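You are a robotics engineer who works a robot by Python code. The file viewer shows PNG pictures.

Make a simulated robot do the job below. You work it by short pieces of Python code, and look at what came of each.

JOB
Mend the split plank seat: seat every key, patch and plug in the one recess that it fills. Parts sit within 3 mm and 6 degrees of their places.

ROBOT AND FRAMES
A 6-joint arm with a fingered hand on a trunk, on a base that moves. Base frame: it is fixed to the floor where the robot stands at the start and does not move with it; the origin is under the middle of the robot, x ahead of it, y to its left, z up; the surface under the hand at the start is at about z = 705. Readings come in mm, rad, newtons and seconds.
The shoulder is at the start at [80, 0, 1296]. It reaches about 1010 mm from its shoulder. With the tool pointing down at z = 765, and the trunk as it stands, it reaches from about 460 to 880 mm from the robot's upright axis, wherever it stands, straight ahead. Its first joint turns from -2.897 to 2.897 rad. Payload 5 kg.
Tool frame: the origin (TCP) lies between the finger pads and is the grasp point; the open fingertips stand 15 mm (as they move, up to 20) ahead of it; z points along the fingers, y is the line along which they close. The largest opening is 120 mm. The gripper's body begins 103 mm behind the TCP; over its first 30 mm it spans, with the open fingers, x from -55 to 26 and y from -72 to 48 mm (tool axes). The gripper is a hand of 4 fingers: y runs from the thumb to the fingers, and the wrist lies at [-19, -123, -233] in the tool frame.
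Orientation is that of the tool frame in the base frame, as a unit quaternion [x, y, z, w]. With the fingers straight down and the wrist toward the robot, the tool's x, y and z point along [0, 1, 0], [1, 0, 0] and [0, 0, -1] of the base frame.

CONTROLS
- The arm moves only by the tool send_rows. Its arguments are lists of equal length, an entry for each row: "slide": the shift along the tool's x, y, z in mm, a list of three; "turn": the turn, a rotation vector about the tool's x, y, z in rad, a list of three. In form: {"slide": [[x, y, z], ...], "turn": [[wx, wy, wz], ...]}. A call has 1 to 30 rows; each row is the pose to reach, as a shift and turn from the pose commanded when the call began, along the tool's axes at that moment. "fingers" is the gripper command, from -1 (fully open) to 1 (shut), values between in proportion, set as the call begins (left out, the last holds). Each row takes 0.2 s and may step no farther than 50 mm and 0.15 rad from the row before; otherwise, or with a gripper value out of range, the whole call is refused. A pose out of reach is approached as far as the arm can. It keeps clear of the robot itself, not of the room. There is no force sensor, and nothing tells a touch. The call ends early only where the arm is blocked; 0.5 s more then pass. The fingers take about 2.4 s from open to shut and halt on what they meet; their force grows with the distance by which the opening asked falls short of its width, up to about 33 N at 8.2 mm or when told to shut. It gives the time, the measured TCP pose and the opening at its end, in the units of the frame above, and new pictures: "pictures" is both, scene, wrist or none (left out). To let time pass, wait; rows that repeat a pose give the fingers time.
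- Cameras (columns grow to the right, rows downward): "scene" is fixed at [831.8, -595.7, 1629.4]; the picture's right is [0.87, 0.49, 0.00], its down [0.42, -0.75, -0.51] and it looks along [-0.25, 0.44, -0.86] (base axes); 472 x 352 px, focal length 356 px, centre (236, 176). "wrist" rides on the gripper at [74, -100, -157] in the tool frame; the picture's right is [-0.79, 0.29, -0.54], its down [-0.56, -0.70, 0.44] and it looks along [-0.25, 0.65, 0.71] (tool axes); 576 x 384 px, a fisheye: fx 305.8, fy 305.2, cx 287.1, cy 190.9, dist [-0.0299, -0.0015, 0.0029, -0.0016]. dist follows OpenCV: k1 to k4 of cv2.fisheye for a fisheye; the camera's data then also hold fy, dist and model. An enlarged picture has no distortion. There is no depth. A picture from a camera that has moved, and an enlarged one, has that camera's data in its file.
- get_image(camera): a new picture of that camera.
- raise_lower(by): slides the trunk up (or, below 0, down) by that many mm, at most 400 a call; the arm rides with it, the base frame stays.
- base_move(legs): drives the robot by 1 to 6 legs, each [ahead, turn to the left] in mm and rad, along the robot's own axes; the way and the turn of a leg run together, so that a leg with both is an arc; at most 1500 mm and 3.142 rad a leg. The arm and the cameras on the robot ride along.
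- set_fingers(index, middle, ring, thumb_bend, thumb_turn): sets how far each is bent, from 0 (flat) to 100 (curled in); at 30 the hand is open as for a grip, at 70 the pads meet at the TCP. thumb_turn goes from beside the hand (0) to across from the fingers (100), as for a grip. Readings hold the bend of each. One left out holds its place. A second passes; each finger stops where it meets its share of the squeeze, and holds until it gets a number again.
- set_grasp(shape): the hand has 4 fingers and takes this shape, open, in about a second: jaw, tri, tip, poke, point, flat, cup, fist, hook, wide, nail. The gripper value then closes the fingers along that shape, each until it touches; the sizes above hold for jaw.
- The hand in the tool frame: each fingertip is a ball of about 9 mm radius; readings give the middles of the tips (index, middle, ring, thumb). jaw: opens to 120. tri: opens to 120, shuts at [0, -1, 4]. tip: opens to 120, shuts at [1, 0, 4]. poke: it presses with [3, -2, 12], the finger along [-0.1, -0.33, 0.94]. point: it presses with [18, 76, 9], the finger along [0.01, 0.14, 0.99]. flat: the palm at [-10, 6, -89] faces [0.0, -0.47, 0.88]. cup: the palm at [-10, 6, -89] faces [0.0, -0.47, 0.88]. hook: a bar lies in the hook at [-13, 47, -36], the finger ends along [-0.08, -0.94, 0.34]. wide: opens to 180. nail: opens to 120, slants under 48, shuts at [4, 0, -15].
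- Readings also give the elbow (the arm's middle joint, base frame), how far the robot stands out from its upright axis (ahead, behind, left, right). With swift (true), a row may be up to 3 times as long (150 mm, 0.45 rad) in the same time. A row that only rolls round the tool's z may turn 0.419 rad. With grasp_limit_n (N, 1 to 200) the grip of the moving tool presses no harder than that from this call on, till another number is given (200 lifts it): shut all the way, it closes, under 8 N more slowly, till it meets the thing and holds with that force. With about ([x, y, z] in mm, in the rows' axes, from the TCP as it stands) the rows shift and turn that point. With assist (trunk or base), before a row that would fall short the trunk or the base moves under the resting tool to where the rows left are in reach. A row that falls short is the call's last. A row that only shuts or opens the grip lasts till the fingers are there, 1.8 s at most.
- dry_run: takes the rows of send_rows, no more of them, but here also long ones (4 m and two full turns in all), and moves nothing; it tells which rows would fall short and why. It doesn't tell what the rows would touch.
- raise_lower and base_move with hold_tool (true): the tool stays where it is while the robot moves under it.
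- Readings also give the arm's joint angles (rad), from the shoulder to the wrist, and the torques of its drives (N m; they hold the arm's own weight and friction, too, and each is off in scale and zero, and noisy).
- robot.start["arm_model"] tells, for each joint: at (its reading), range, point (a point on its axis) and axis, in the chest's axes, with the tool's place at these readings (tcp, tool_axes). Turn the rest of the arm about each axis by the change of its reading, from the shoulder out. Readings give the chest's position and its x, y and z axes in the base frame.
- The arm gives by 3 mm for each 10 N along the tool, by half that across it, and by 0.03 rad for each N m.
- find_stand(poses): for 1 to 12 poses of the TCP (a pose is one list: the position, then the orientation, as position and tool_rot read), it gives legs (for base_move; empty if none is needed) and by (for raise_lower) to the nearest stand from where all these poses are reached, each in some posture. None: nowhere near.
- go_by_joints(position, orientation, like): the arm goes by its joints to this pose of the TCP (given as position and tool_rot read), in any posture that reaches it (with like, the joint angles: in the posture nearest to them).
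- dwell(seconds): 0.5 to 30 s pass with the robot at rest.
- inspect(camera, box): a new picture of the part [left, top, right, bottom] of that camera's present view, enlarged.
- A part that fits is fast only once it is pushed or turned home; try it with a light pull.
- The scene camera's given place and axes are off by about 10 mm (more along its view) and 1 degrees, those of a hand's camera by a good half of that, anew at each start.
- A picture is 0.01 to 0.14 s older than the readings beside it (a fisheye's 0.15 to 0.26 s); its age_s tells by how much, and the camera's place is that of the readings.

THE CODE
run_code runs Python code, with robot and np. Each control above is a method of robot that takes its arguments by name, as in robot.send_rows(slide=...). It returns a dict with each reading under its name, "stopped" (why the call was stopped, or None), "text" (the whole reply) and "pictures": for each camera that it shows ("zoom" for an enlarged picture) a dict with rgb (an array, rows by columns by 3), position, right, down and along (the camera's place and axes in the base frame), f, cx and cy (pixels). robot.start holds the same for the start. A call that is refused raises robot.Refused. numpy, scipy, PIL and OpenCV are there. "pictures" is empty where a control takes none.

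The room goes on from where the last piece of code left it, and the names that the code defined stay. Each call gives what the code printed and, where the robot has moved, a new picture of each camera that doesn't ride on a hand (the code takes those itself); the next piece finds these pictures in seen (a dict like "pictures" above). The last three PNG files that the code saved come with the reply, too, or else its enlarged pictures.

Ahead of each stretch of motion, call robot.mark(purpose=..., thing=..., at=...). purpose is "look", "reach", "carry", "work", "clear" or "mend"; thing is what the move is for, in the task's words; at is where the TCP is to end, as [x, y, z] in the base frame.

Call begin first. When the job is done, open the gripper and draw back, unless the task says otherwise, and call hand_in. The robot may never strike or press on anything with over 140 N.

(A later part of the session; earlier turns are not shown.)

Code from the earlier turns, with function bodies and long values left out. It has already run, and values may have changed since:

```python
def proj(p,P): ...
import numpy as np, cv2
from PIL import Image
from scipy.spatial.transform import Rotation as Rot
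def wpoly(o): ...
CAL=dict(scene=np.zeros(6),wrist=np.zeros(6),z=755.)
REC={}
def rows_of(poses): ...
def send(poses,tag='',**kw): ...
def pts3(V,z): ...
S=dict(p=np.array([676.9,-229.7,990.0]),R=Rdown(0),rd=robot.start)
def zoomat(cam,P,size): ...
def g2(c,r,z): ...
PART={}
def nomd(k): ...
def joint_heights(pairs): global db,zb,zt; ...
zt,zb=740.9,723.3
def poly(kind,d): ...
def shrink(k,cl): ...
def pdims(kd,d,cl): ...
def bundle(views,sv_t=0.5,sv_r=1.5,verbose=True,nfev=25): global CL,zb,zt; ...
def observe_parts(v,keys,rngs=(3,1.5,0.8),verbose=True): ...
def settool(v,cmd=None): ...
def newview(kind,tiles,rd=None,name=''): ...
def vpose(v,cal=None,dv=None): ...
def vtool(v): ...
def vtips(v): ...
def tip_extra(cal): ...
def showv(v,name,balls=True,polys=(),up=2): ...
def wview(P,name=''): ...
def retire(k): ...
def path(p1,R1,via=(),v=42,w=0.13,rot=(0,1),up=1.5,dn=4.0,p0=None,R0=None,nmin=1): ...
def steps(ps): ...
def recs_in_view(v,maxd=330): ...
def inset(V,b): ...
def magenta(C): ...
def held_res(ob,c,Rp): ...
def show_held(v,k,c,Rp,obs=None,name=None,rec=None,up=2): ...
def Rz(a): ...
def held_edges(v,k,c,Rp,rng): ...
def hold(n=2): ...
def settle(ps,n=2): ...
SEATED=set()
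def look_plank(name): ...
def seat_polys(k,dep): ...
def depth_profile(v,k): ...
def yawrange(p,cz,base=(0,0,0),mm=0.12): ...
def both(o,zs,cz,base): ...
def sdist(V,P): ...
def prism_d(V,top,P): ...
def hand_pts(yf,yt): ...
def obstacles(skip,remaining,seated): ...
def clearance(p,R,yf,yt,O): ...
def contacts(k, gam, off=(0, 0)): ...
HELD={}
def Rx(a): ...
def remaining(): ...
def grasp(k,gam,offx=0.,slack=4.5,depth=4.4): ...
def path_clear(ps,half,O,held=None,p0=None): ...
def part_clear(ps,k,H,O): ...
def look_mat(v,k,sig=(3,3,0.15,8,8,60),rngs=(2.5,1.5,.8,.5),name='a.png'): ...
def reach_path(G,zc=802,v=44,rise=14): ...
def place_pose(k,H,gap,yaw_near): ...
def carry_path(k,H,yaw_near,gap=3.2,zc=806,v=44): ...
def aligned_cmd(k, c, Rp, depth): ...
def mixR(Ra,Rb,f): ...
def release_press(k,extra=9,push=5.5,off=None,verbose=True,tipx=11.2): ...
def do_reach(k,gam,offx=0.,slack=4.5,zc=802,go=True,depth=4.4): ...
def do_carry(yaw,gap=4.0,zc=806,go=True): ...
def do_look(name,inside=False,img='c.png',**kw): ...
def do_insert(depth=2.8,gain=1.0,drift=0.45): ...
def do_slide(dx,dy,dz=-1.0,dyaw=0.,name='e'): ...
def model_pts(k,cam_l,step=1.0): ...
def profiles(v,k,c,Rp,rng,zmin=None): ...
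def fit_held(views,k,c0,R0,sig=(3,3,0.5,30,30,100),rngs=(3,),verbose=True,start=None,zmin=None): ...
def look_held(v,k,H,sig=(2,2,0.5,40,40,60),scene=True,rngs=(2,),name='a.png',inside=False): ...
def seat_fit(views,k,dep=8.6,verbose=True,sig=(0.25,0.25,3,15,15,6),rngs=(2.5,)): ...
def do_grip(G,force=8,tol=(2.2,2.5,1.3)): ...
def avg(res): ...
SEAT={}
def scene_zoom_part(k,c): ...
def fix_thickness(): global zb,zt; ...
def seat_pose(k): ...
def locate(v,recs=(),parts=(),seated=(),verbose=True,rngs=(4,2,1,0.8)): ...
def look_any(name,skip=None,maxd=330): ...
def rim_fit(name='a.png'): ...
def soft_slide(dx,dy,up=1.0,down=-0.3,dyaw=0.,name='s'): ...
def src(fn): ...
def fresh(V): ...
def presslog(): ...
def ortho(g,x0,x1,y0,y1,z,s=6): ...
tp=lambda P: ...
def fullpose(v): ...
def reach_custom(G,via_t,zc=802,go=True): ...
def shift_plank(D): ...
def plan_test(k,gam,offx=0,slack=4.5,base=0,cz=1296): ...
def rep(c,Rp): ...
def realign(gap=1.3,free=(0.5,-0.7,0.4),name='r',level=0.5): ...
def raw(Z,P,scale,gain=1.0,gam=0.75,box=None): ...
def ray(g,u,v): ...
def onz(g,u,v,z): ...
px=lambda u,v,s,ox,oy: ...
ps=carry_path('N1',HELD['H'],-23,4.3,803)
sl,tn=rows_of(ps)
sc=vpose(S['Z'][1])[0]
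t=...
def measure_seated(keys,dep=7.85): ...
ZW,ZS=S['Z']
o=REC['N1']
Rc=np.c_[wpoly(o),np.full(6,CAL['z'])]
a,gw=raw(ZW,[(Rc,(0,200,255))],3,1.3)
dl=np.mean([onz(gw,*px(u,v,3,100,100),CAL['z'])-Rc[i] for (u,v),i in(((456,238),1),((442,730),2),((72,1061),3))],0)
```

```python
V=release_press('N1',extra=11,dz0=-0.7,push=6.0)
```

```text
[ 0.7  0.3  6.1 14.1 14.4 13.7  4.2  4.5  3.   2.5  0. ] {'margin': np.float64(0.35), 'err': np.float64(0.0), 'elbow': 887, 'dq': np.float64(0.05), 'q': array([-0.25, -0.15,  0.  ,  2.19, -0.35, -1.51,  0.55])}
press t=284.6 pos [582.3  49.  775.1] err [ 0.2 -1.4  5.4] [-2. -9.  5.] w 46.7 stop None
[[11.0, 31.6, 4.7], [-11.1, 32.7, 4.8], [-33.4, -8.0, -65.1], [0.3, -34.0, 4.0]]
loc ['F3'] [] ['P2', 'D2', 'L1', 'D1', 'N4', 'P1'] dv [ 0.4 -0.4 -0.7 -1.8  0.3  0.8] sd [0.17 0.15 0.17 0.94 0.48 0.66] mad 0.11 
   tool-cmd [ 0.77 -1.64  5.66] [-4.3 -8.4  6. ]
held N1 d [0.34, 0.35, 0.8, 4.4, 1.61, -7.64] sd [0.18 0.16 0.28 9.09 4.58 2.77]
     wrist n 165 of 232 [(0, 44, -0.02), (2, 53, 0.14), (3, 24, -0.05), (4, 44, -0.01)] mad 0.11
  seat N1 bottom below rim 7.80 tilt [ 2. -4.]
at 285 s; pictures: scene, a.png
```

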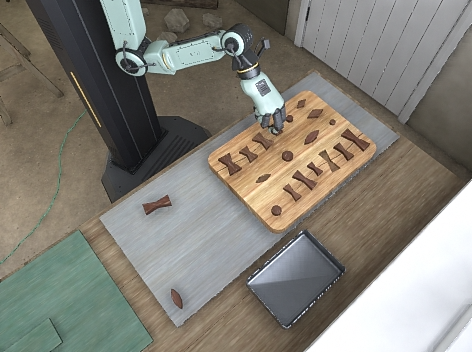

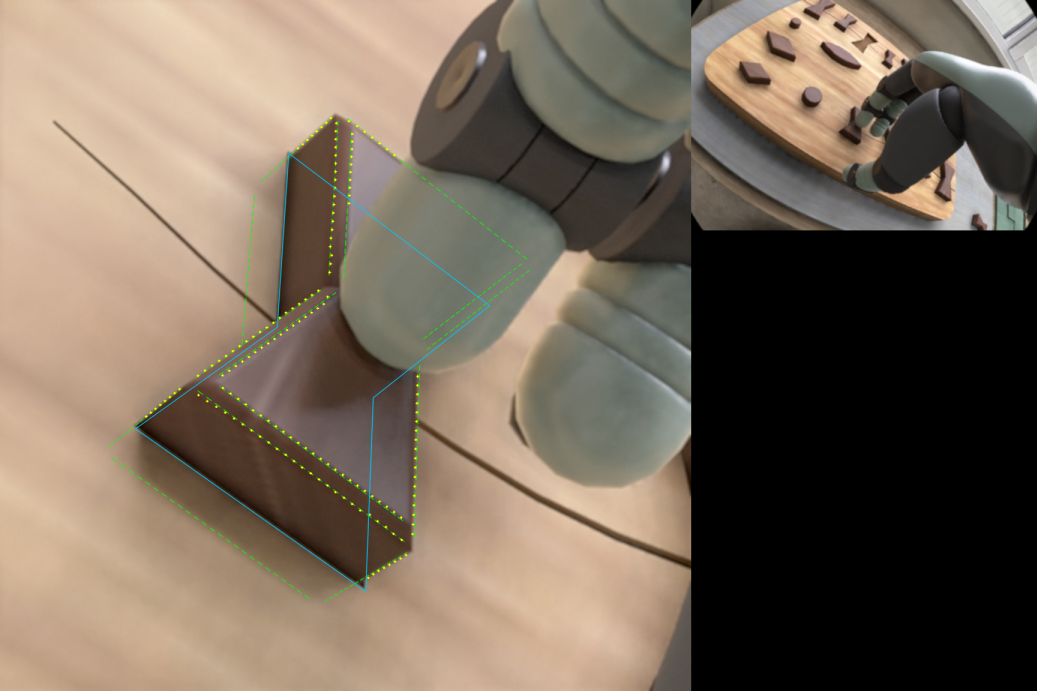

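```python
OFFS=np.array([0.7,-1.5,2.0]); print(PART['L2'])
G=do_reach('L2',-90,go=False); ps=reach_path(G,802); sl,tn=rows_of(ps); t=robot.dry_run(slide=sl,turn=tn)['text']; print(t[:300]); assert t.startswith('every row')
G=do_reach('L2',-90)
```

```text
{'kind': 'lens', 'x': np.float64(629.5010702795329), 'y': np.float64(-523.854717450362), 'a': np.float64(-0.5379763863009053), 'd': [np.float64(55.63456628814077), np.float64(19.416673719824026)]}
L2 yaw -121 w 27 23 {'margin': np.float64(0.28), 'err': np.float64(0.0), 'elbow': 886, 'dq': np.float64(0.19), 'q': array([ 0.67,  0.74,  0.  ,  0.77, -0.69, -1.44,  1.5 ])} clear (25.6, 'sN2', 2)
every row is in reach
fingertips at the last pose, as now bent (base frame): [[625.0, -558.0, 735.0], [605.0, -547.0, 735.0], [609.0, -497.0, 804.0], [649.0, -495.0, 733.0]]
L2 yaw -121 w 27 23 {'margin': np.float64(0.28), 'err': np.float64(0.0), 'elbow': 886, 'dq': np.float64(0.19), 'q': array([ 0.67,  0.74,  0.  ,  0.77, -0.69, -1.44,  1.5 ])} clear (25.6, 'sN2', 2)
reach t=289.3 pos [ 633.  -525.   740.3] err [ 4.3 -2.5  4.1] [-1.  3.  6.] w 26.4 stop None
no landmarks
held L2 d [1.09, -0.16, 0.03, 0.69, -0.47, 27.33] sd [0.11 0.11 0.15 5.93 5.46 5.93]
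     wrist n 104 of 220 [(0, 38, -0.0), (1, 18, -0.04), (2, 19, -0.04), (3, 16, -0.02), (4, 13, 0.22)] mad 0.05
  in tool [-2.23 -1.19 11.87] tilt [-0. -1.]
  off by (tool axes) [-2.23 -0.64  2.34]
at 289 s; pictures: scene, a.png
```

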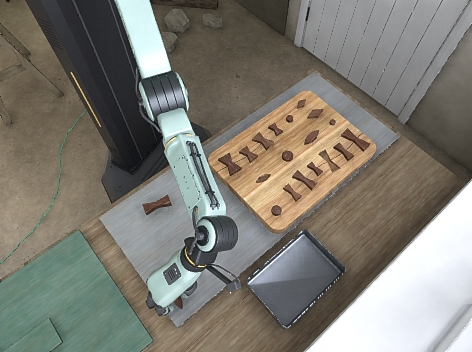

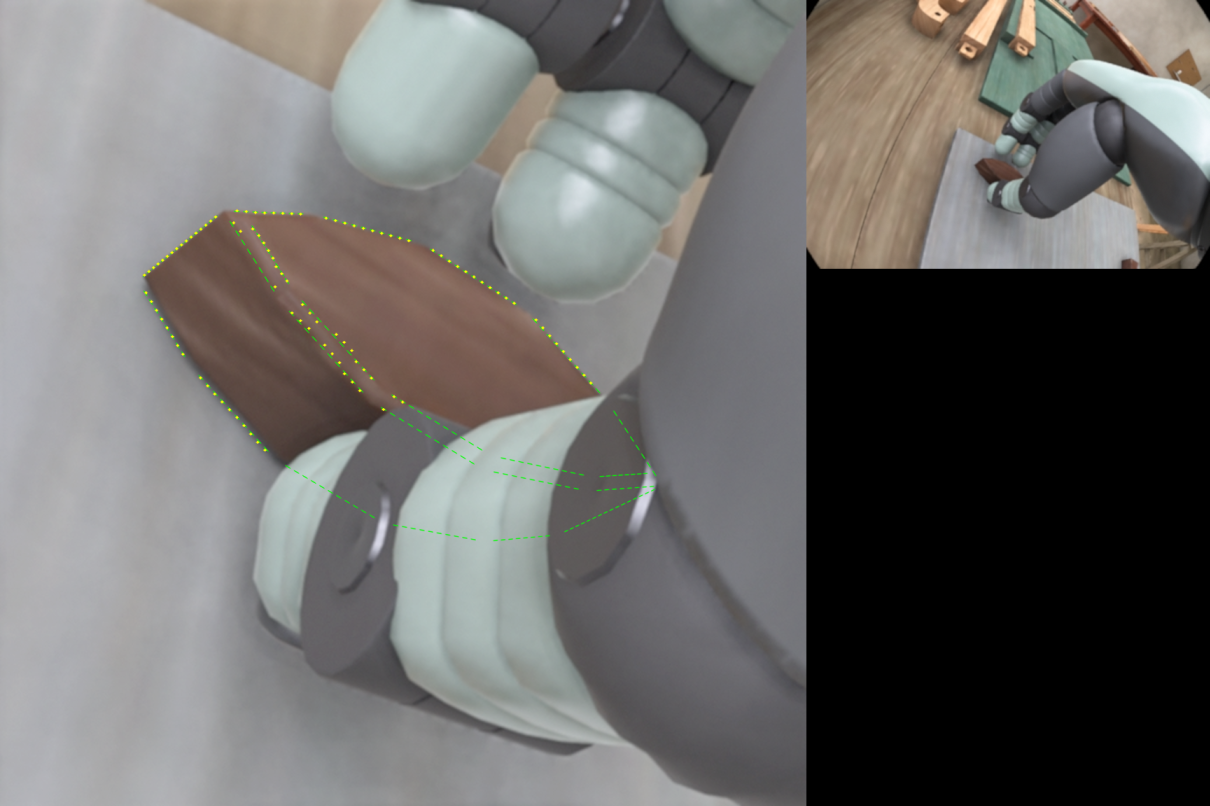

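```python
w=np.array([-3,2.5,4.6])/1000; pb=np.array([916.3,211.2,800.])
S['p']=S['p']+np.cross(w,S['p']-pb); S['R']=Rot.from_rotvec(w).as_matrix()@S['R']
print(np.round(np.array(S['rd']['position'])-S['p'],1))
e=G['err']-[0,0,0.1]; t=S['p']+S['R']@e*0.9
send([(S['p']+(t-S['p'])*.5,S['R']),(t,G['R']),(t,G['R'])],'adj')
G['err']=np.zeros(3); H=do_grip(G,force=7,tol=(2,2.5,1.6))
```

```text
[ 1.1 -1.   1.2]
adj t=290.2 pos [ 629.9 -524.1  737.6] err [-0.6 -1.6  0.5] [-1.  3.  6.] w 26.4 stop None
grip t=291.7 pos [ 630.  -524.2  737.7] err [-0.5 -1.7  0.6] [-1.  3.  6.] w 15.7 stop None
[[11.5, 17.4, 4.3], [-11.1, 17.1, 4.6], [-32.8, -7.8, -72.4], [-0.4, -17.2, 2.9]]
no landmarks
held L2 d [0.06, -2.42, 0.12, 18.37, -5.5, -8.07] sd [0.17 0.17 0.24 9.53 7.62 8.6 ]
     wrist n 100 of 220 [(0, 36, -0.04), (1, 18, -0.14), (2, 17, -0.01), (3, 16, 0.01), (4, 13, -0.07)] mad 0.06
  in tool [0.23 1.49 8.89] tilt [ -6. -18.]
at 292 s; pictures: scene, b.png
```

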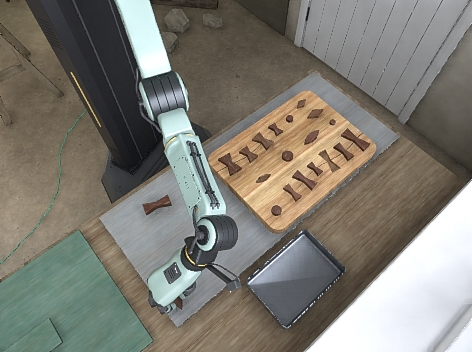

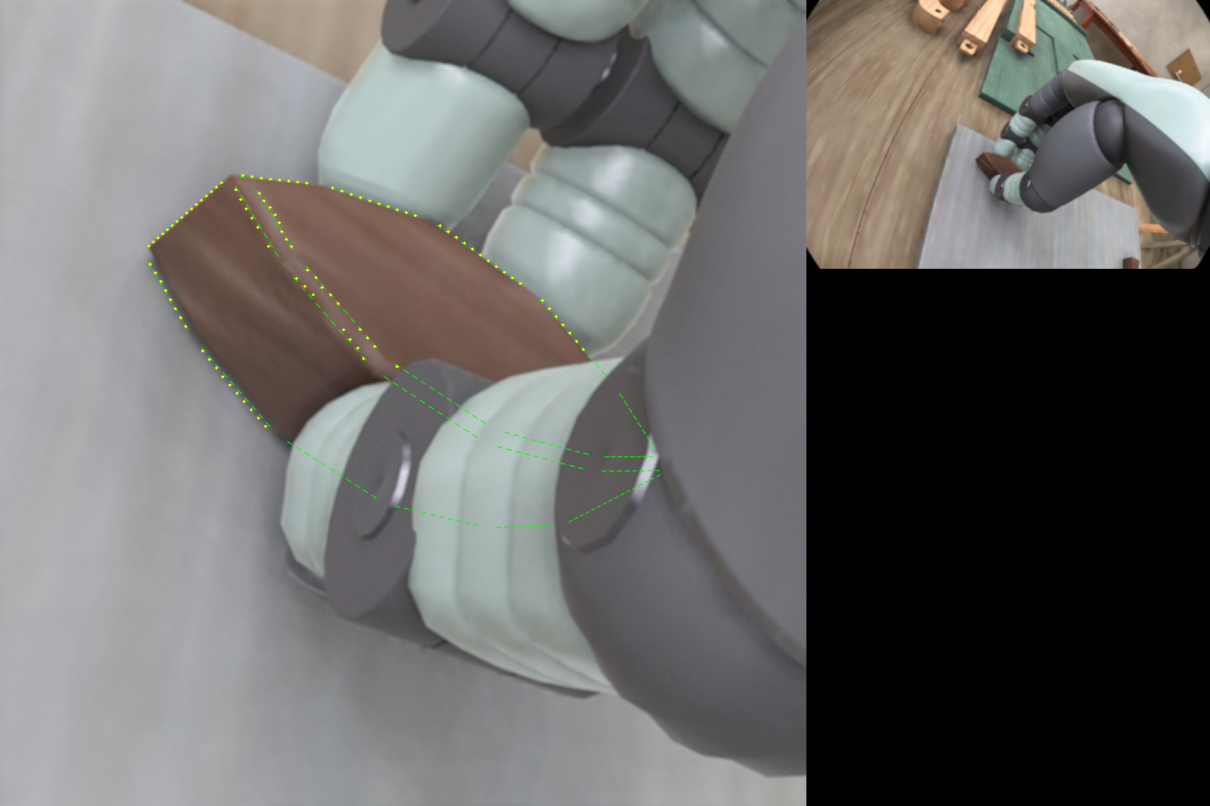

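```python
OFFS=np.array([0.1,-1.2,0.5])
ps=carry_path('L2',HELD['H'],-28,4.3,804); sl,tn=rows_of(ps); t=robot.dry_run(slide=sl,turn=tn)['text']; print(t[:100]); assert t.startswith('every row')
measure_seated(['N1','F4'])
V=do_carry(-28,gap=4.3,zc=804)
```

```text
every row is in reach
fingertips at the last pose, as now bent (base frame): [[681.0, -121.0, 770.0]
N1 [0.04 0.17 0.  ] yaw -3.9 n 79 of 79
F4 [ 0.18 -0.35 -0.  ] yaw -5.8 n 74 of 74
L2 carry 22 yaw -28 {'margin': np.float64(0.42), 'err': np.float64(0.0), 'elbow': 889, 'dq': np.float64(0.21), 'q': array([ 0.21, -0.01,  0.  ,  2.02, -0.18, -1.32,  0.25])} hand (8.5, 'plank', 19) part (18.1, 'plank')
carry t=296.3 pos [ 660.2 -123.   772.8] err [-0.5 -0.4  0.3] [ 4. -4. -1.] w 15.8 stop None
[[11.5, 17.4, 4.3], [-10.9, 16.9, 3.4], [-33.3, -5.2, -78.5], [-0.4, -17.2, 2.9]]
loc ['F3'] [] ['F6', 'P3', 'F5', 'F4', 'F2'] dv [-0.4  0.4  0.  -1.1  1.4  1.1] sd [0.19 0.15 0.25 1.1  1.07 0.91] mad 0.11 
   tool-cmd [-0.48 -0.33  0.86] [ 2.1 -2.3  0.3]
held L2 d [-0.28, 0.08, -0.26, -13.45, -16.94, -8.09] sd [ 0.3   0.28  0.44  8.73 10.95 10.73]
     wrist n 105 of 220 [(0, 35, 0.11), (1, 18, 0.14), (2, 19, 0.13), (3, 16, -0.08), (4, 17, -0.0)] mad 0.11
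  bottom-recess [-0.66  0.83  4.41] tilt [-20.  13.] yaw mrad -9.6 corners z 4.2..4.6 in tool [0.16 1.19 9.13]
at 296 s; pictures: scene, c.png
```

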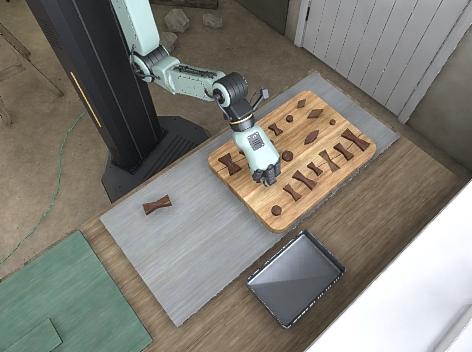

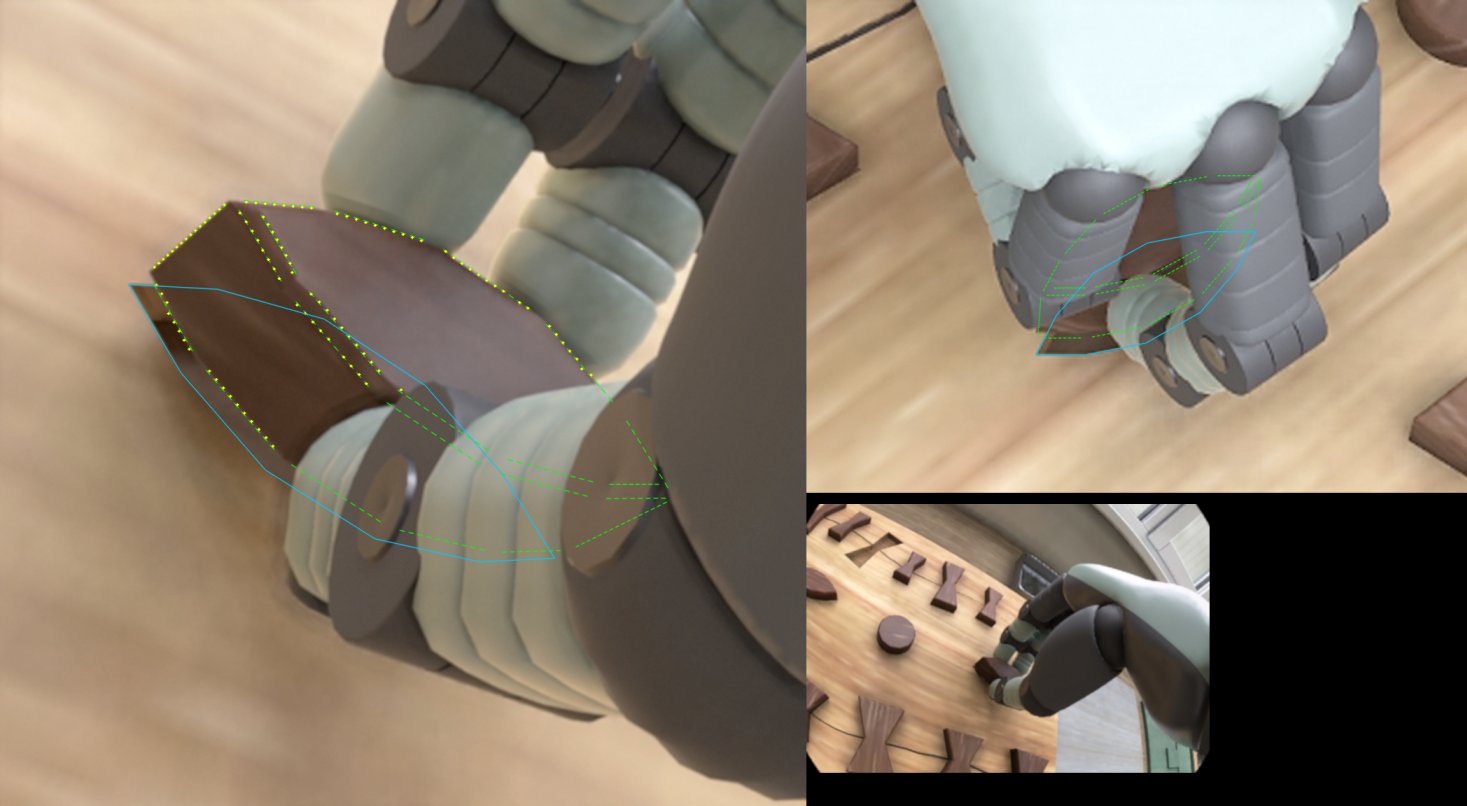

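```python
ZW,ZS=S['Z']; k='L2'; o=REC[k]; c,Rp=HELD['c'],HELD['Rp']
Rc=np.c_[wpoly(o),np.full(10,CAL['z'])]; Pb=c+pts3(poly('lens',PART[k]['d']),-(zt-zb)/2)@Rp.T
b,gs=raw(ZS,[(Rc,(0,200,255)),(Pb,(0,255,0))],6,1.3); a,gw=raw(ZW,[(Rc,(0,200,255)),(Pb,(0,255,0))],4,1.3)
print(np.round(proj(gs,Rc)*6)[4:7],np.round(proj(gs,Pb)*6)[4:7]); print(np.round(proj(gw,Rc)*4)[:3],np.round(proj(gw,Pb)*4)[:3])
Image.fromarray(b[1100:1700,850:1600]).save('b.png'); Image.fromarray(a[500:1400,250:1050]).save('a.png')
```

```text
[[1068. 1349.]
 [ 981. 1518.]
 [1194. 1518.]] [[1077. 1285.]
 [ 989. 1446.]
 [1198. 1446.]]
[[ 366.  811.]
 [ 515. 1063.]
 [ 757. 1341.]] [[ 419.  780.]
 [ 565. 1030.]
 [ 803. 1308.]]
at 296 s; pictures: b.png, a.png
```

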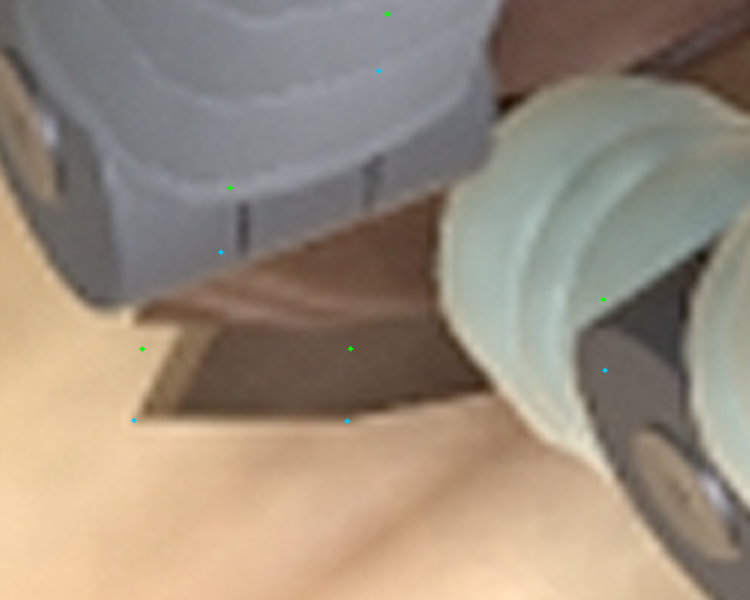

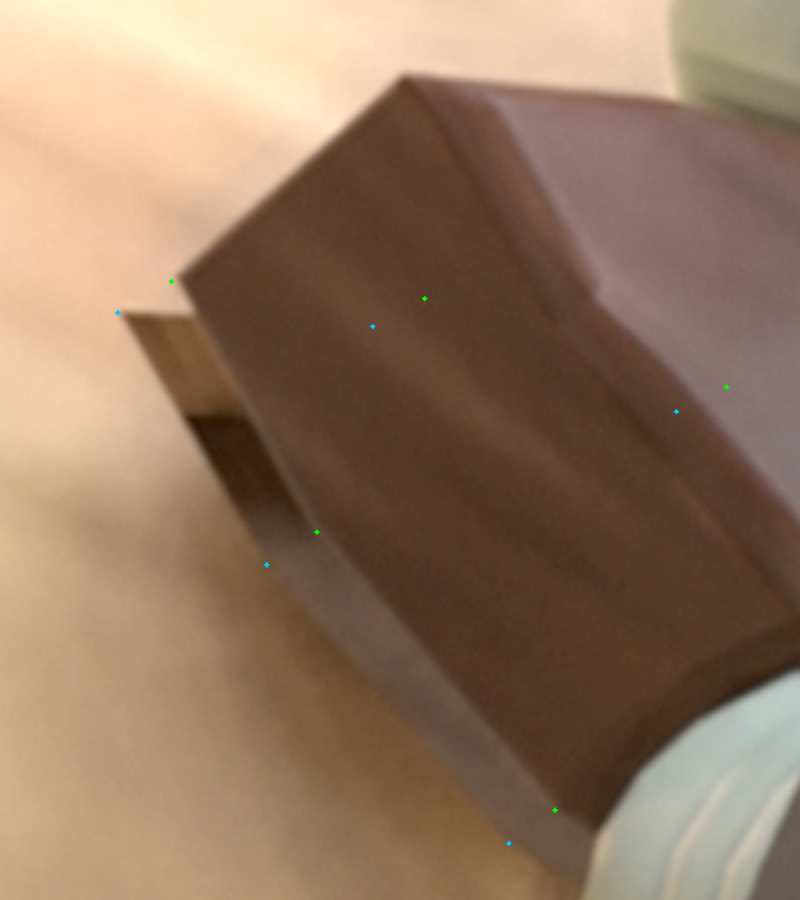

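```python
rw=onz(gw,*px(120,313,4,250,500),CAL['z']); rs=onz(gs,*px(137,417,6,850,1100),CAL['z'])
print('recess tips seen - map',np.round(rw-Rc[0],2),np.round(rs-Rc[5],2), PART[k]['d'],o['d'])
for h in(4.2,4.6,5,5.4,5.8,6.2):
    a=onz(gw,*px(177,276,4,250,500),CAL['z']+h); b=onz(gs,*px(131,324,6,850,1100),CAL['z']+h)
    print(h,'tipW',np.round(a-rw,2)[:2],'tipS',np.round(b-rs,2)[:2],'mid',np.round((a-rw+b-rs)/2,2)[:2],'len diff %.2f'%(np.linalg.norm((a-b)[:2])-np.linalg.norm(rw-rs)),'yaw %.0f'%((np.arctan2(*(a-b)[1::-1])-np.arctan2(*(rw-rs)[1::-1]))*1000))
for dz in(0.5,1.2):
    cam=vpose(ZW)[0]; c0=c+(cam-c)*dz/(cam[2]-c[2])
    c2,R2_,obs=fit_held([ZW,ZS],k,c0,Rp,sig=(2,2,0.8,25,25,40),rngs=(1.5,1,.6)); rep(c2,R2_); p,R=vtool(HELD['V']); print(R.T@(c2-p))
Image.fromarray(show_held(ZS,k,c2,R2_,obs,None,k)).save('b.png'); Image.fromarray(show_held(ZW,k,c2,R2_,obs,None,k)).save('a.png')
```

```text
recess tips seen - map [-0.01 -0.1   0.  ] [0.07 0.23 0.  ] [np.float64(55.63456628814077), np.float64(19.416673719824026)] [np.float64(56.92656628814077), np.float64(20.176673719824027)]
4.2 tipW [-0.41 -0.11] tipS [-1.82  2.38] mid [-1.11  1.14] len diff -1.46 yaw -44
4.6 tipW [-0.61  0.12] tipS [-1.74  2.18] mid [-1.17  1.15] len diff -1.24 yaw -36
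5 tipW [-0.82  0.34] tipS [-1.65  1.98] mid [-1.23  1.16] len diff -1.02 yaw -27
5.4 tipW [-1.03  0.56] tipS [-1.56  1.78] mid [-1.29  1.17] len diff -0.80 yaw -19
5.8 tipW [-1.23  0.79] tipS [-1.48  1.57] mid [-1.35  1.18] len diff -0.57 yaw -11
6.2 tipW [-1.44  1.01] tipS [-1.39  1.37] mid [-1.41  1.19] len diff -0.34 yaw -2
held L2 d [-0.13, -0.19, -0.09, -12.84, 11.85, -22.81] sd [0.06 0.08 0.09 5.57 6.97 4.76]
     wrist n 103 of 220 [(0, 34, 0.08), (1, 18, 0.11), (2, 19, 0.08), (3, 16, -0.03), (4, 16, -0.02)] mad 0.09
     scene n 14 of 126 [(0, 3, 0.21), (1, 10, 0.01), (3, 1, 0.21)] mad 0.13
   -> [-1.12  0.9   4.82] tilt [-8. 26.] yaw -32.3
[0.16490137 0.8134615  8.68986528]
held L2 d [-0.06, -0.36, -0.3, -2.0, -15.21, -3.98] sd [0.06 0.08 0.1  5.78 7.57 4.56]
     wrist n 105 of 220 [(0, 35, 0.08), (1, 18, 0.13), (2, 18, 0.13), (3, 16, -0.12), (4, 18, 0.01)] mad 0.10
     scene n 15 of 126 [(0, 2, -0.17), (1, 11, -0.03), (3, 2, -0.09)] mad 0.14
   -> [-1.13  1.36  5.32] tilt [-35.  15.] yaw -13.5
[0.36495034 0.46409385 8.1729766 ]
at 296 s; pictures: b.png, a.png
```

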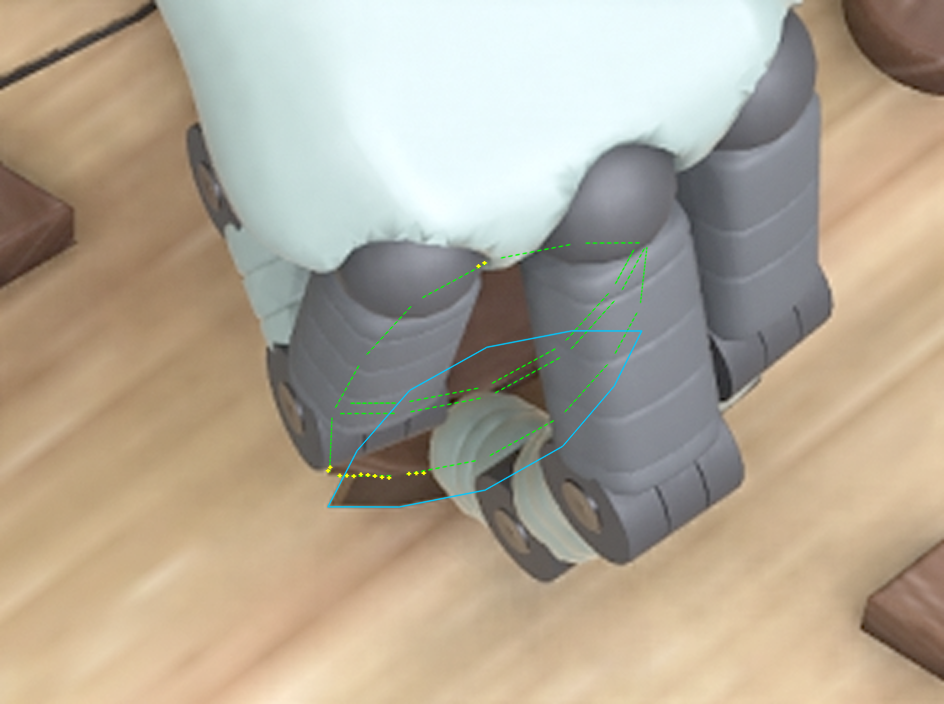

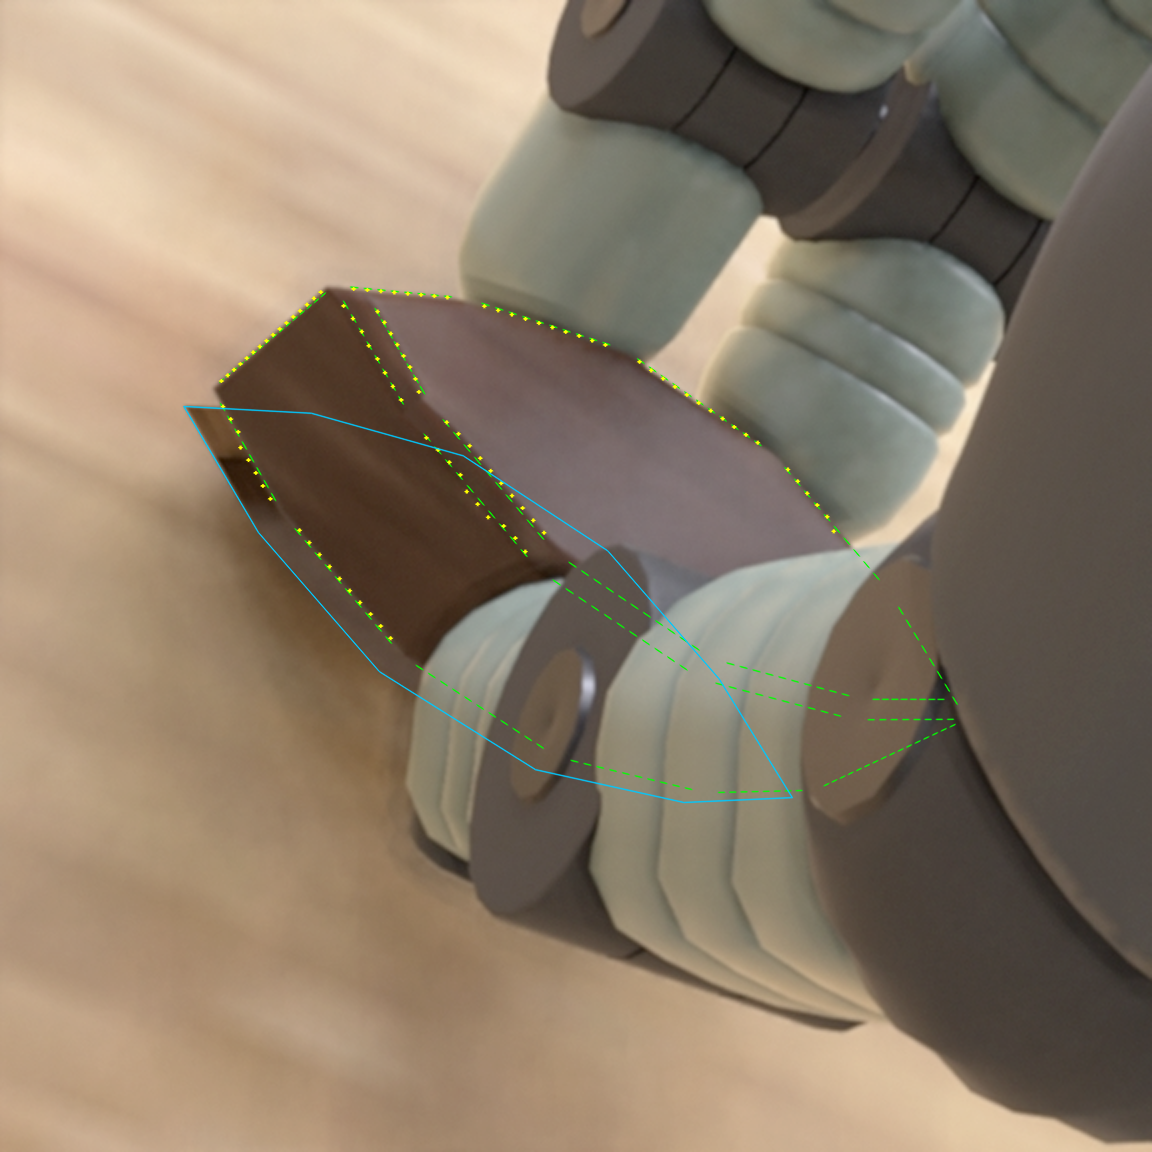

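```python
Rn=Rot.from_rotvec([-0.012,-0.012,0]).as_matrix()@Rz(np.arctan2(Rp[1,0],Rp[0,0])+0.0096-0.026)
cn=np.array([o['x']-1.17,o['y']+1.1,CAL['z']+4.9])+Rn@[0,0,(zt-zb)/2]; rep(cn,Rn)
p,R=vtool(HELD['V']); HELD.update(c=cn,Rp=Rn,H=(R.T@(cn-p),R.T@Rn))
OFFS=np.array([0.1,-1.0,0.7])
V=do_insert(drift=0.45,depth=2.7)
```

```text
-> [-1.17  1.1   4.9 ] tilt [-12.  12.] yaw -26.0
  shift [ 1.09 -1.02 -4.81] [11.8 12.2 26. ] gap 4.9
insert t=298.2 pos [ 662.4 -124.2  766.5] err [ 0.6 -0.6  1.5] [ 2. -7. -1.] w 15.8 stop None
[[11.5, 17.4, 4.3], [-10.9, 16.9, 3.4], [-33.3, -5.2, -78.5], [-0.4, -17.2, 2.9]]
loc ['F3'] [] ['F6', 'P3', 'F5', 'F4', 'F2'] dv [ 0.1 -0.1 -0.8 -1.2  0.8  1.4] sd [0.19 0.14 0.25 1.09 1.05 0.91] mad 0.11 
   tool-cmd [-0.18 -1.23  0.94] [ 2.1 -5.8 -0. ]
held L2 d [-0.18, 0.46, 0.32, 12.21, 12.08, 20.39] sd [ 0.41  0.44  0.64 11.99 12.07 13.16]
     wrist n 87 of 169 [(0, 36, 0.04), (2, 19, 0.06), (3, 14, -0.06), (4, 18, 0.03)] mad 0.06
  bottom-recess [-0.21 -0.01 -2.22] tilt [  9. -12.] yaw mrad 20.0 corners z -2.4..-2.0 in tool [0.52 0.36 8.26]
at 298 s; pictures: scene, a.png
```

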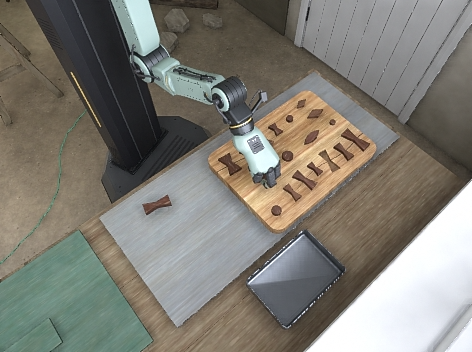

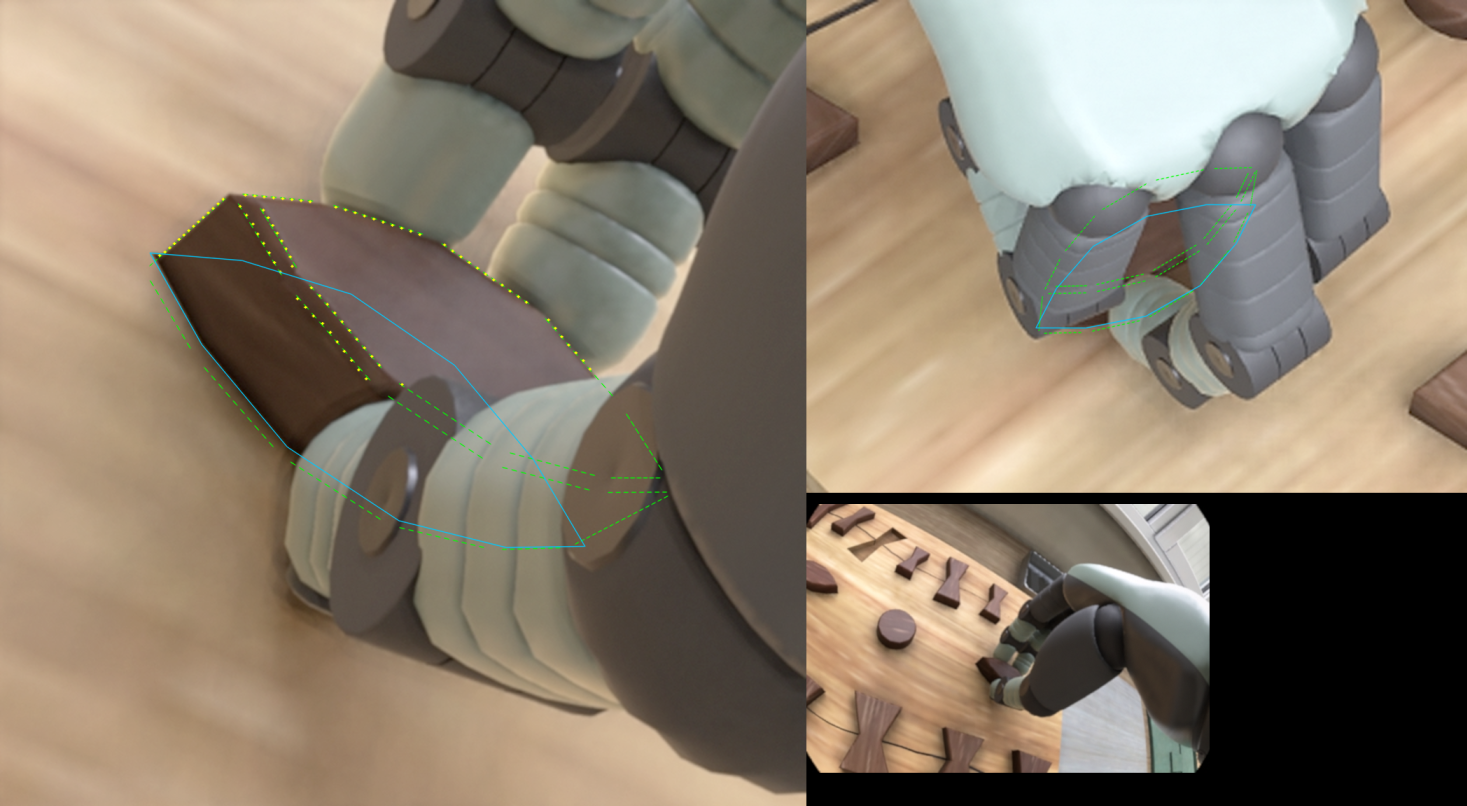

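```python
V=release_press('L2',extra=11,dz0=-0.5)
```

```text
[ 0.5  0.3  6.9 15.7 14.9  4.8  4.5  3.   2.   0. ] {'margin': np.float64(0.5), 'err': np.float64(0.0), 'elbow': 889, 'dq': np.float64(0.09), 'q': array([ 0.25, -0.01,  0.  ,  2.04, -0.12, -1.42,  0.18])}
press t=301.5 pos [ 638.5 -122.9  774.9] err [0.  0.8 4.9] [ 4. -8. -2.] w 26.0 stop None
[[10.9, 20.8, 5.4], [-12.1, 21.8, 4.1], [-33.6, -8.3, -66.4], [0.4, -24.0, 4.1]]
loc ['F3'] [] ['N3', 'P3', 'F6', 'N2', 'F5', 'F4'] dv [ 0.2 -0.7  0.3 -4.9 -3.4  1.6] sd [0.13 0.1  0.24 1.12 0.99 0.55] mad 0.12 
   tool-cmd [ 0.1  -0.53  5.41] [ -0.3 -12.8  -0.3]
held L2 d [-0.09, 0.03, 0.37, 4.84, 1.54, -1.85] sd [0.17 0.18 0.3  6.86 7.72 4.84]
     wrist n 111 of 155 [(0, 22, 0.04), (2, 42, 0.06), (3, 9, -0.2), (4, 38, 0.03)] mad 0.09
  seat L2 bottom below rim 8.23 tilt [ 2. -5.]
at 302 s; pictures: scene, a.png
```

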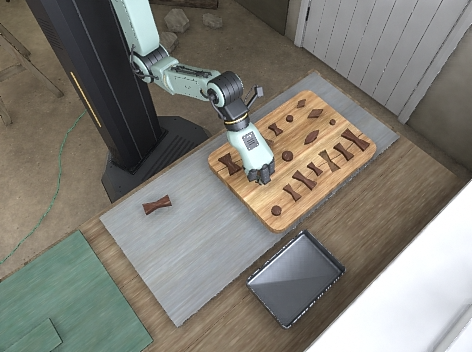

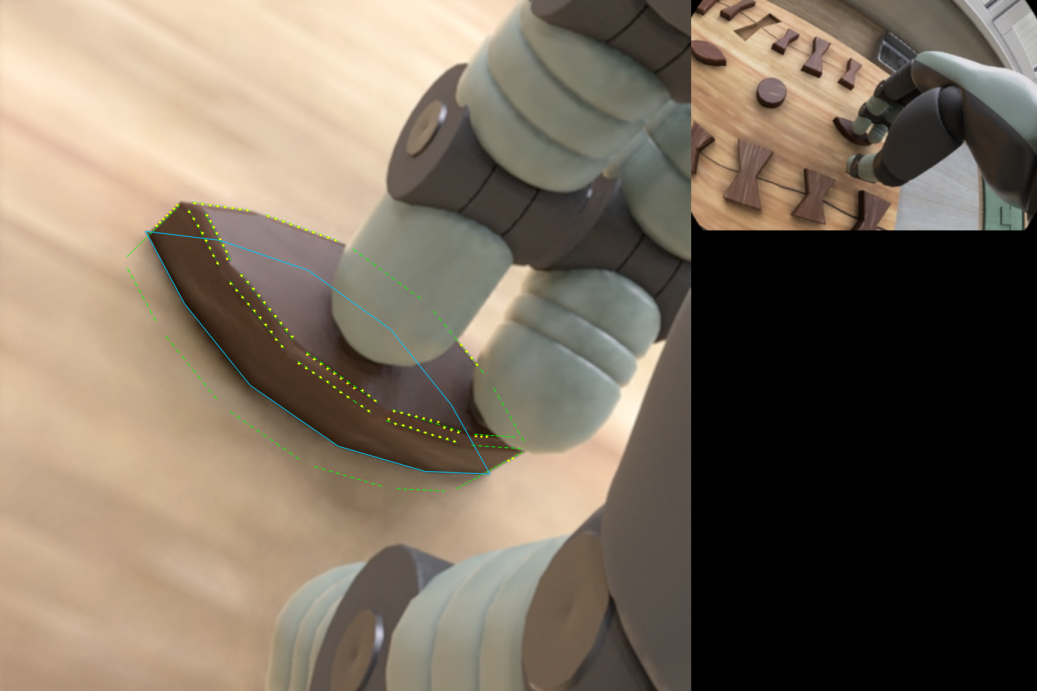

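```python
OFFS=np.array([0.0,-0.9,0.6])
G=do_reach('F3',-90,go=False,zc=800)
o=PART['F3']; H=(G['R'].T@(np.array([o['x'],o['y'],(zt+zb)/2])-G['p']),G['R'].T@Rz(o['a']))
ok=True
for ex in(0,5):
    pp,Rr=place_pose('F3',H,-3,np.radians(59)); Rr=Rz(np.radians(ex))@Rr
    pr=np.array([REC['F3']['x'],REC['F3']['y'],770])-Rr@np.array([11.2,23,4.6])*[1,1,0]
    ps=[(np.r_[S['p'][:2],802],S['R']),(np.r_[G['p'][:2],806],G['R']),(G['p'],G['R']),(np.r_[G['p'][:2],806],G['R']),(np.r_[pp[:2],812],Rr),(pp,Rr),(pp+[0,0,15],Rr),(pr,Rr)]
    sl,tn=rows_of(ps); t=robot.dry_run(slide=sl,turn=tn)['text']; print(t[:200]); ok&=t.startswith('every row')
    print(clearance(pp,Rr,G['half'],-G['half'],obstacles('F3',[],SEATED)[1:]))
if ok: G=do_reach('F3',-90,zc=800)
```

```text
F3 yaw -37 w 25 16 {'margin': np.float64(0.31), 'err': np.float64(0.0), 'elbow': 887, 'dq': np.float64(0.12), 'q': array([ 1.1 , -0.16,  0.  ,  2.07,  0.3 , -1.28, -0.45])} clear (26.2, 'sL2', 2)
every row is in reach
fingertips at the last pose, as now bent (base frame): [[804.0, 23.0, 767.0], [823.0, 12.0, 768.0], [824.0, -28.0, 836.0], [790.0, -21.0, 766.0]]
(7.5, 'sF2')
every row is in reach
fingertips at the last pose, as now bent (base frame): [[804.0, 23.0, 767.0], [824.0, 14.0, 768.0], [829.0, -26.0, 836.0], [794.0, -22.0, 766.0]]
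(7.5, 'sF2')
F3 yaw -37 w 25 16 {'margin': np.float64(0.31), 'err': np.float64(0.0), 'elbow': 887, 'dq': np.float64(0.12), 'q': array([ 1.1 , -0.16,  0.  ,  2.07,  0.3 , -1.28, -0.45])} clear (26.2, 'sL2', 2)
reach t=305.3 pos [ 437.1 -338.9  736.8] err [ 0.2 -0.6 -0.8] [ 2. -0.  0.] w 24.6 stop None
no landmarks
held F3 d [0.28, 1.56, 0.02, 7.4, -5.76, 1.56] sd [0.08 0.11 0.14 4.54 4.36 3.3 ]
     wrist n 253 of 432 [(0, 56, 0.03), (1, 60, -0.01), (2, 67, 0.04), (3, 16, -0.08), (4, 54, 0.01)] mad 0.05
  in tool [ 0.96 -2.83  7.75] tilt [-6. -7.]
  off by (tool axes) [ 0.96 -0.51 -1.71]
at 305 s; pictures: scene, a.png
```

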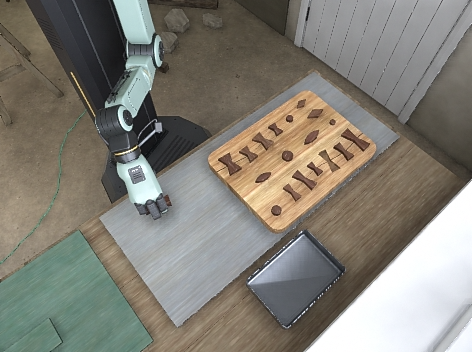

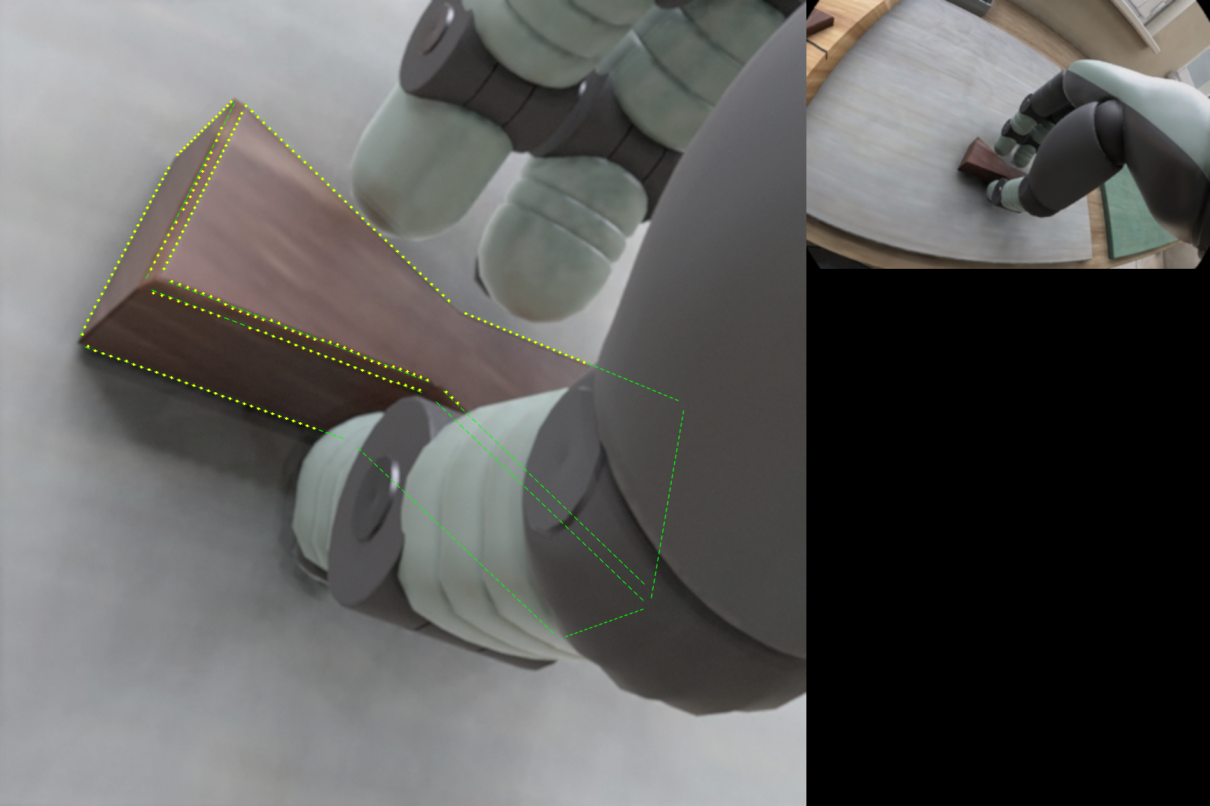

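```python
G['err']=G['err']+[0,0,0.3]
H=do_grip(G,force=8,tol=(1.5,2.5,1.3))
measure_seated(['L2','N1','F4','F2','L1'])
```

```text
adj t=306.0 pos [ 436.4 -336.3  737.1] err [-0.6  1.1 -1.9] [-1.  1.  0.] w 24.6 stop None
grip t=307.9 pos [ 436.6 -336.7  737.4] err [-0.4  0.7 -1.6] [ 0. -1.  0.] w 12.4 stop None
[[11.5, 14.1, 5.2], [-12.4, 15.7, 4.3], [-33.0, -6.5, -75.8], [0.5, -17.5, 2.2]]
no landmarks
held F3 d [-0.7, 0.62, 0.22, -10.81, 6.43, 71.62] sd [0.12 0.15 0.22 5.66 5.68 3.6 ]
     wrist n 225 of 432 [(0, 51, -0.07), (1, 58, -0.05), (2, 54, -0.06), (3, 16, -0.09), (4, 46, 0.01)] mad 0.08
  in tool [-1.06 -1.94  9.33] tilt [ 6. 11.]
L2 [-0.36  0.33  0.  ] yaw -14.5 n 63 of 63
N1 [-0.11  0.47  0.01] yaw -4.7 n 79 of 79
F4 [-0.03 -0.2   0.  ] yaw -6.6 n 74 of 74
F2 [-0.36  0.1   0.  ] yaw 1.0 n 95 of 95
L1 [-0.    0.35  0.  ] yaw -18.9 n 81 of 81
at 308 s; pictures: scene, b.png
```

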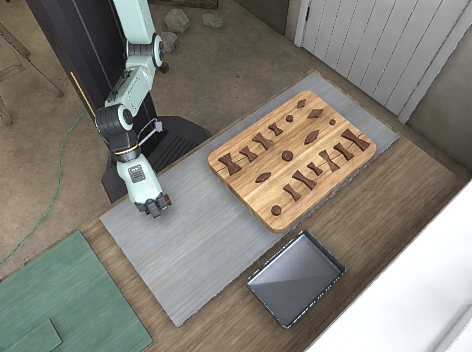

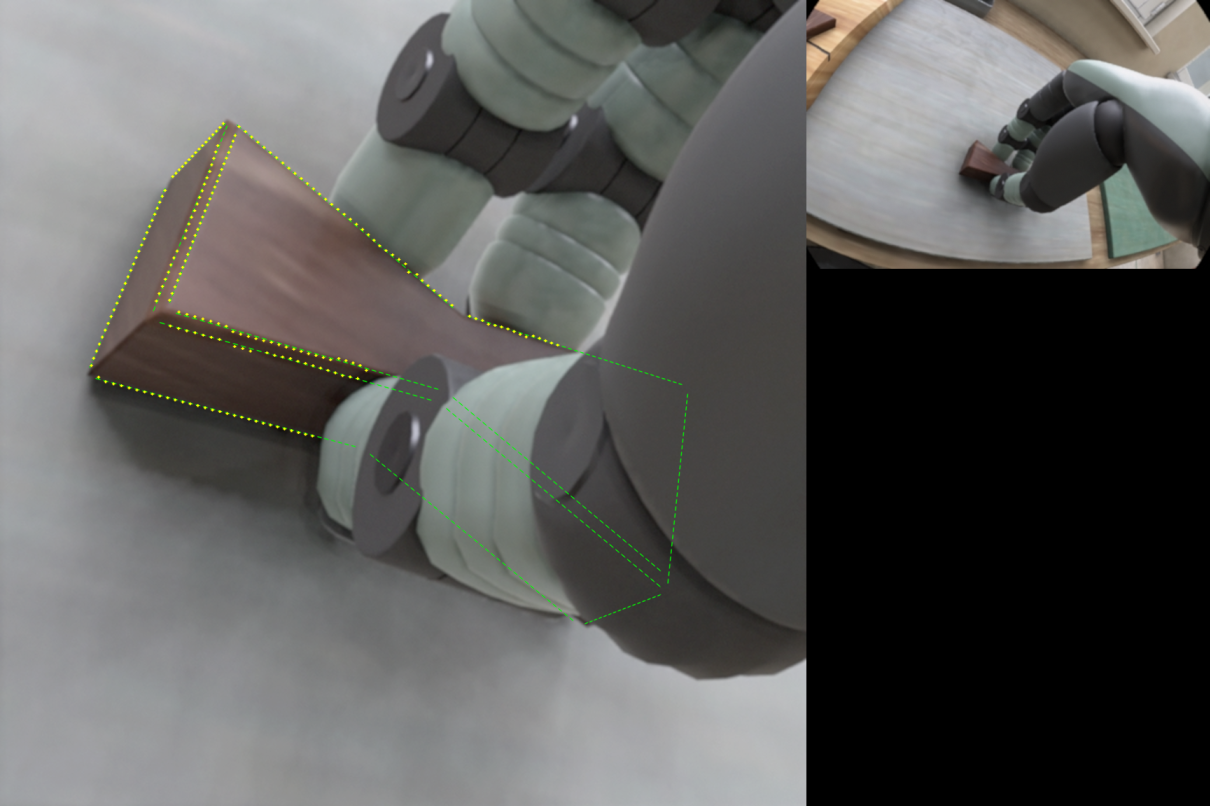

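```python
old={k:SEAT[k][0].copy() for k in SEAT}
old['N1']=old['N1']+[0.15,-0.3,0]; old['F4']=old['F4']+[0.21,-0.15,0]
ks=['P2','N4','P3','N3','P4','F1','F5','P1','N2','D1','F6','D2']
measure_seated(ks)
D={k:(SEAT[k][0]-old[k])[:2] for k in ks+['N1','F4']}; print({k:np.round(v,2).tolist() for k,v in D.items()})
dd=shift_plank(D)
for k in SEAT: SEAT[k]=(SEAT[k][0]-np.r_[dd[k],0],SEAT[k][1])
o=REC['F3']; Z=zoomat('scene',[o['x'],o['y'],CAL['z']],60); Rc=np.c_[wpoly(o),np.full(6,CAL['z'])]
b,gs=raw(Z,[(Rc,(0,200,255))],3,1.0,1.0); Image.fromarray(b).save('a.png')
```

```text
P2 [-0.05  0.41  0.  ] yaw 0.0 n 40 of 40
N4 [-0.49  0.87  0.01] yaw -1.8 n 114 of 117
P3 [-0.24 -0.02  0.  ] yaw -0.0 n 40 of 40
N3 [-0.33  0.87  0.01] yaw -4.3 n 91 of 92
P4 [-0.5   0.16  0.  ] yaw -0.0 n 40 of 40
F1 [-0.32 -0.05  0.  ] yaw 0.1 n 127 of 127
F5 [-0.26  0.15  0.  ] yaw -1.2 n 105 of 105
P1 [ 0.43 -0.1  -0.  ] yaw -0.0 n 40 of 40
N2 [-0.2   0.32  0.  ] yaw 0.5 n 99 of 104
D1 [0.42 0.34 0.  ] yaw -10.0 n 80 of 80
F6 [-0.61  0.18  0.  ] yaw -6.4 n 81 of 84
D2 [0.49 0.32 0.  ] yaw -15.4 n 36 of 40
{'P2': [-0.05, 0.25], 'N4': [-0.29, 0.38], 'P3': [-0.22, 0.27], 'N3': [-0.23, 0.37], 'P4': [-0.36, 0.22], 'F1': [-0.01, 0.06], 'F5': [-0.23, 0.2], 'P1': [0.03, 0.21], 'N2': [-0.13, 0.35], 'D1': [-0.01, 0.01], 'F6': [-0.27, 0.16], 'D2': [0.05, 0.18], 'N1': [-0.15, 0.3], 'F4': [-0.21, 0.15]}
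plank shift [-0.15  0.22] turn mrad -1.01 res [-0.   -0.    0.04 -0.    0.   -0.02 -0.   -0.02 -0.04  0.02 -0.01 -0.03  0.04  0.03  0.03 -0.02 -0.05 -0.05 -0.05  0.   -0.06 -0.06 -0.03  0.2   0.    0.1  -0.   -0.02]
at 308 s; pictures: a.png
```

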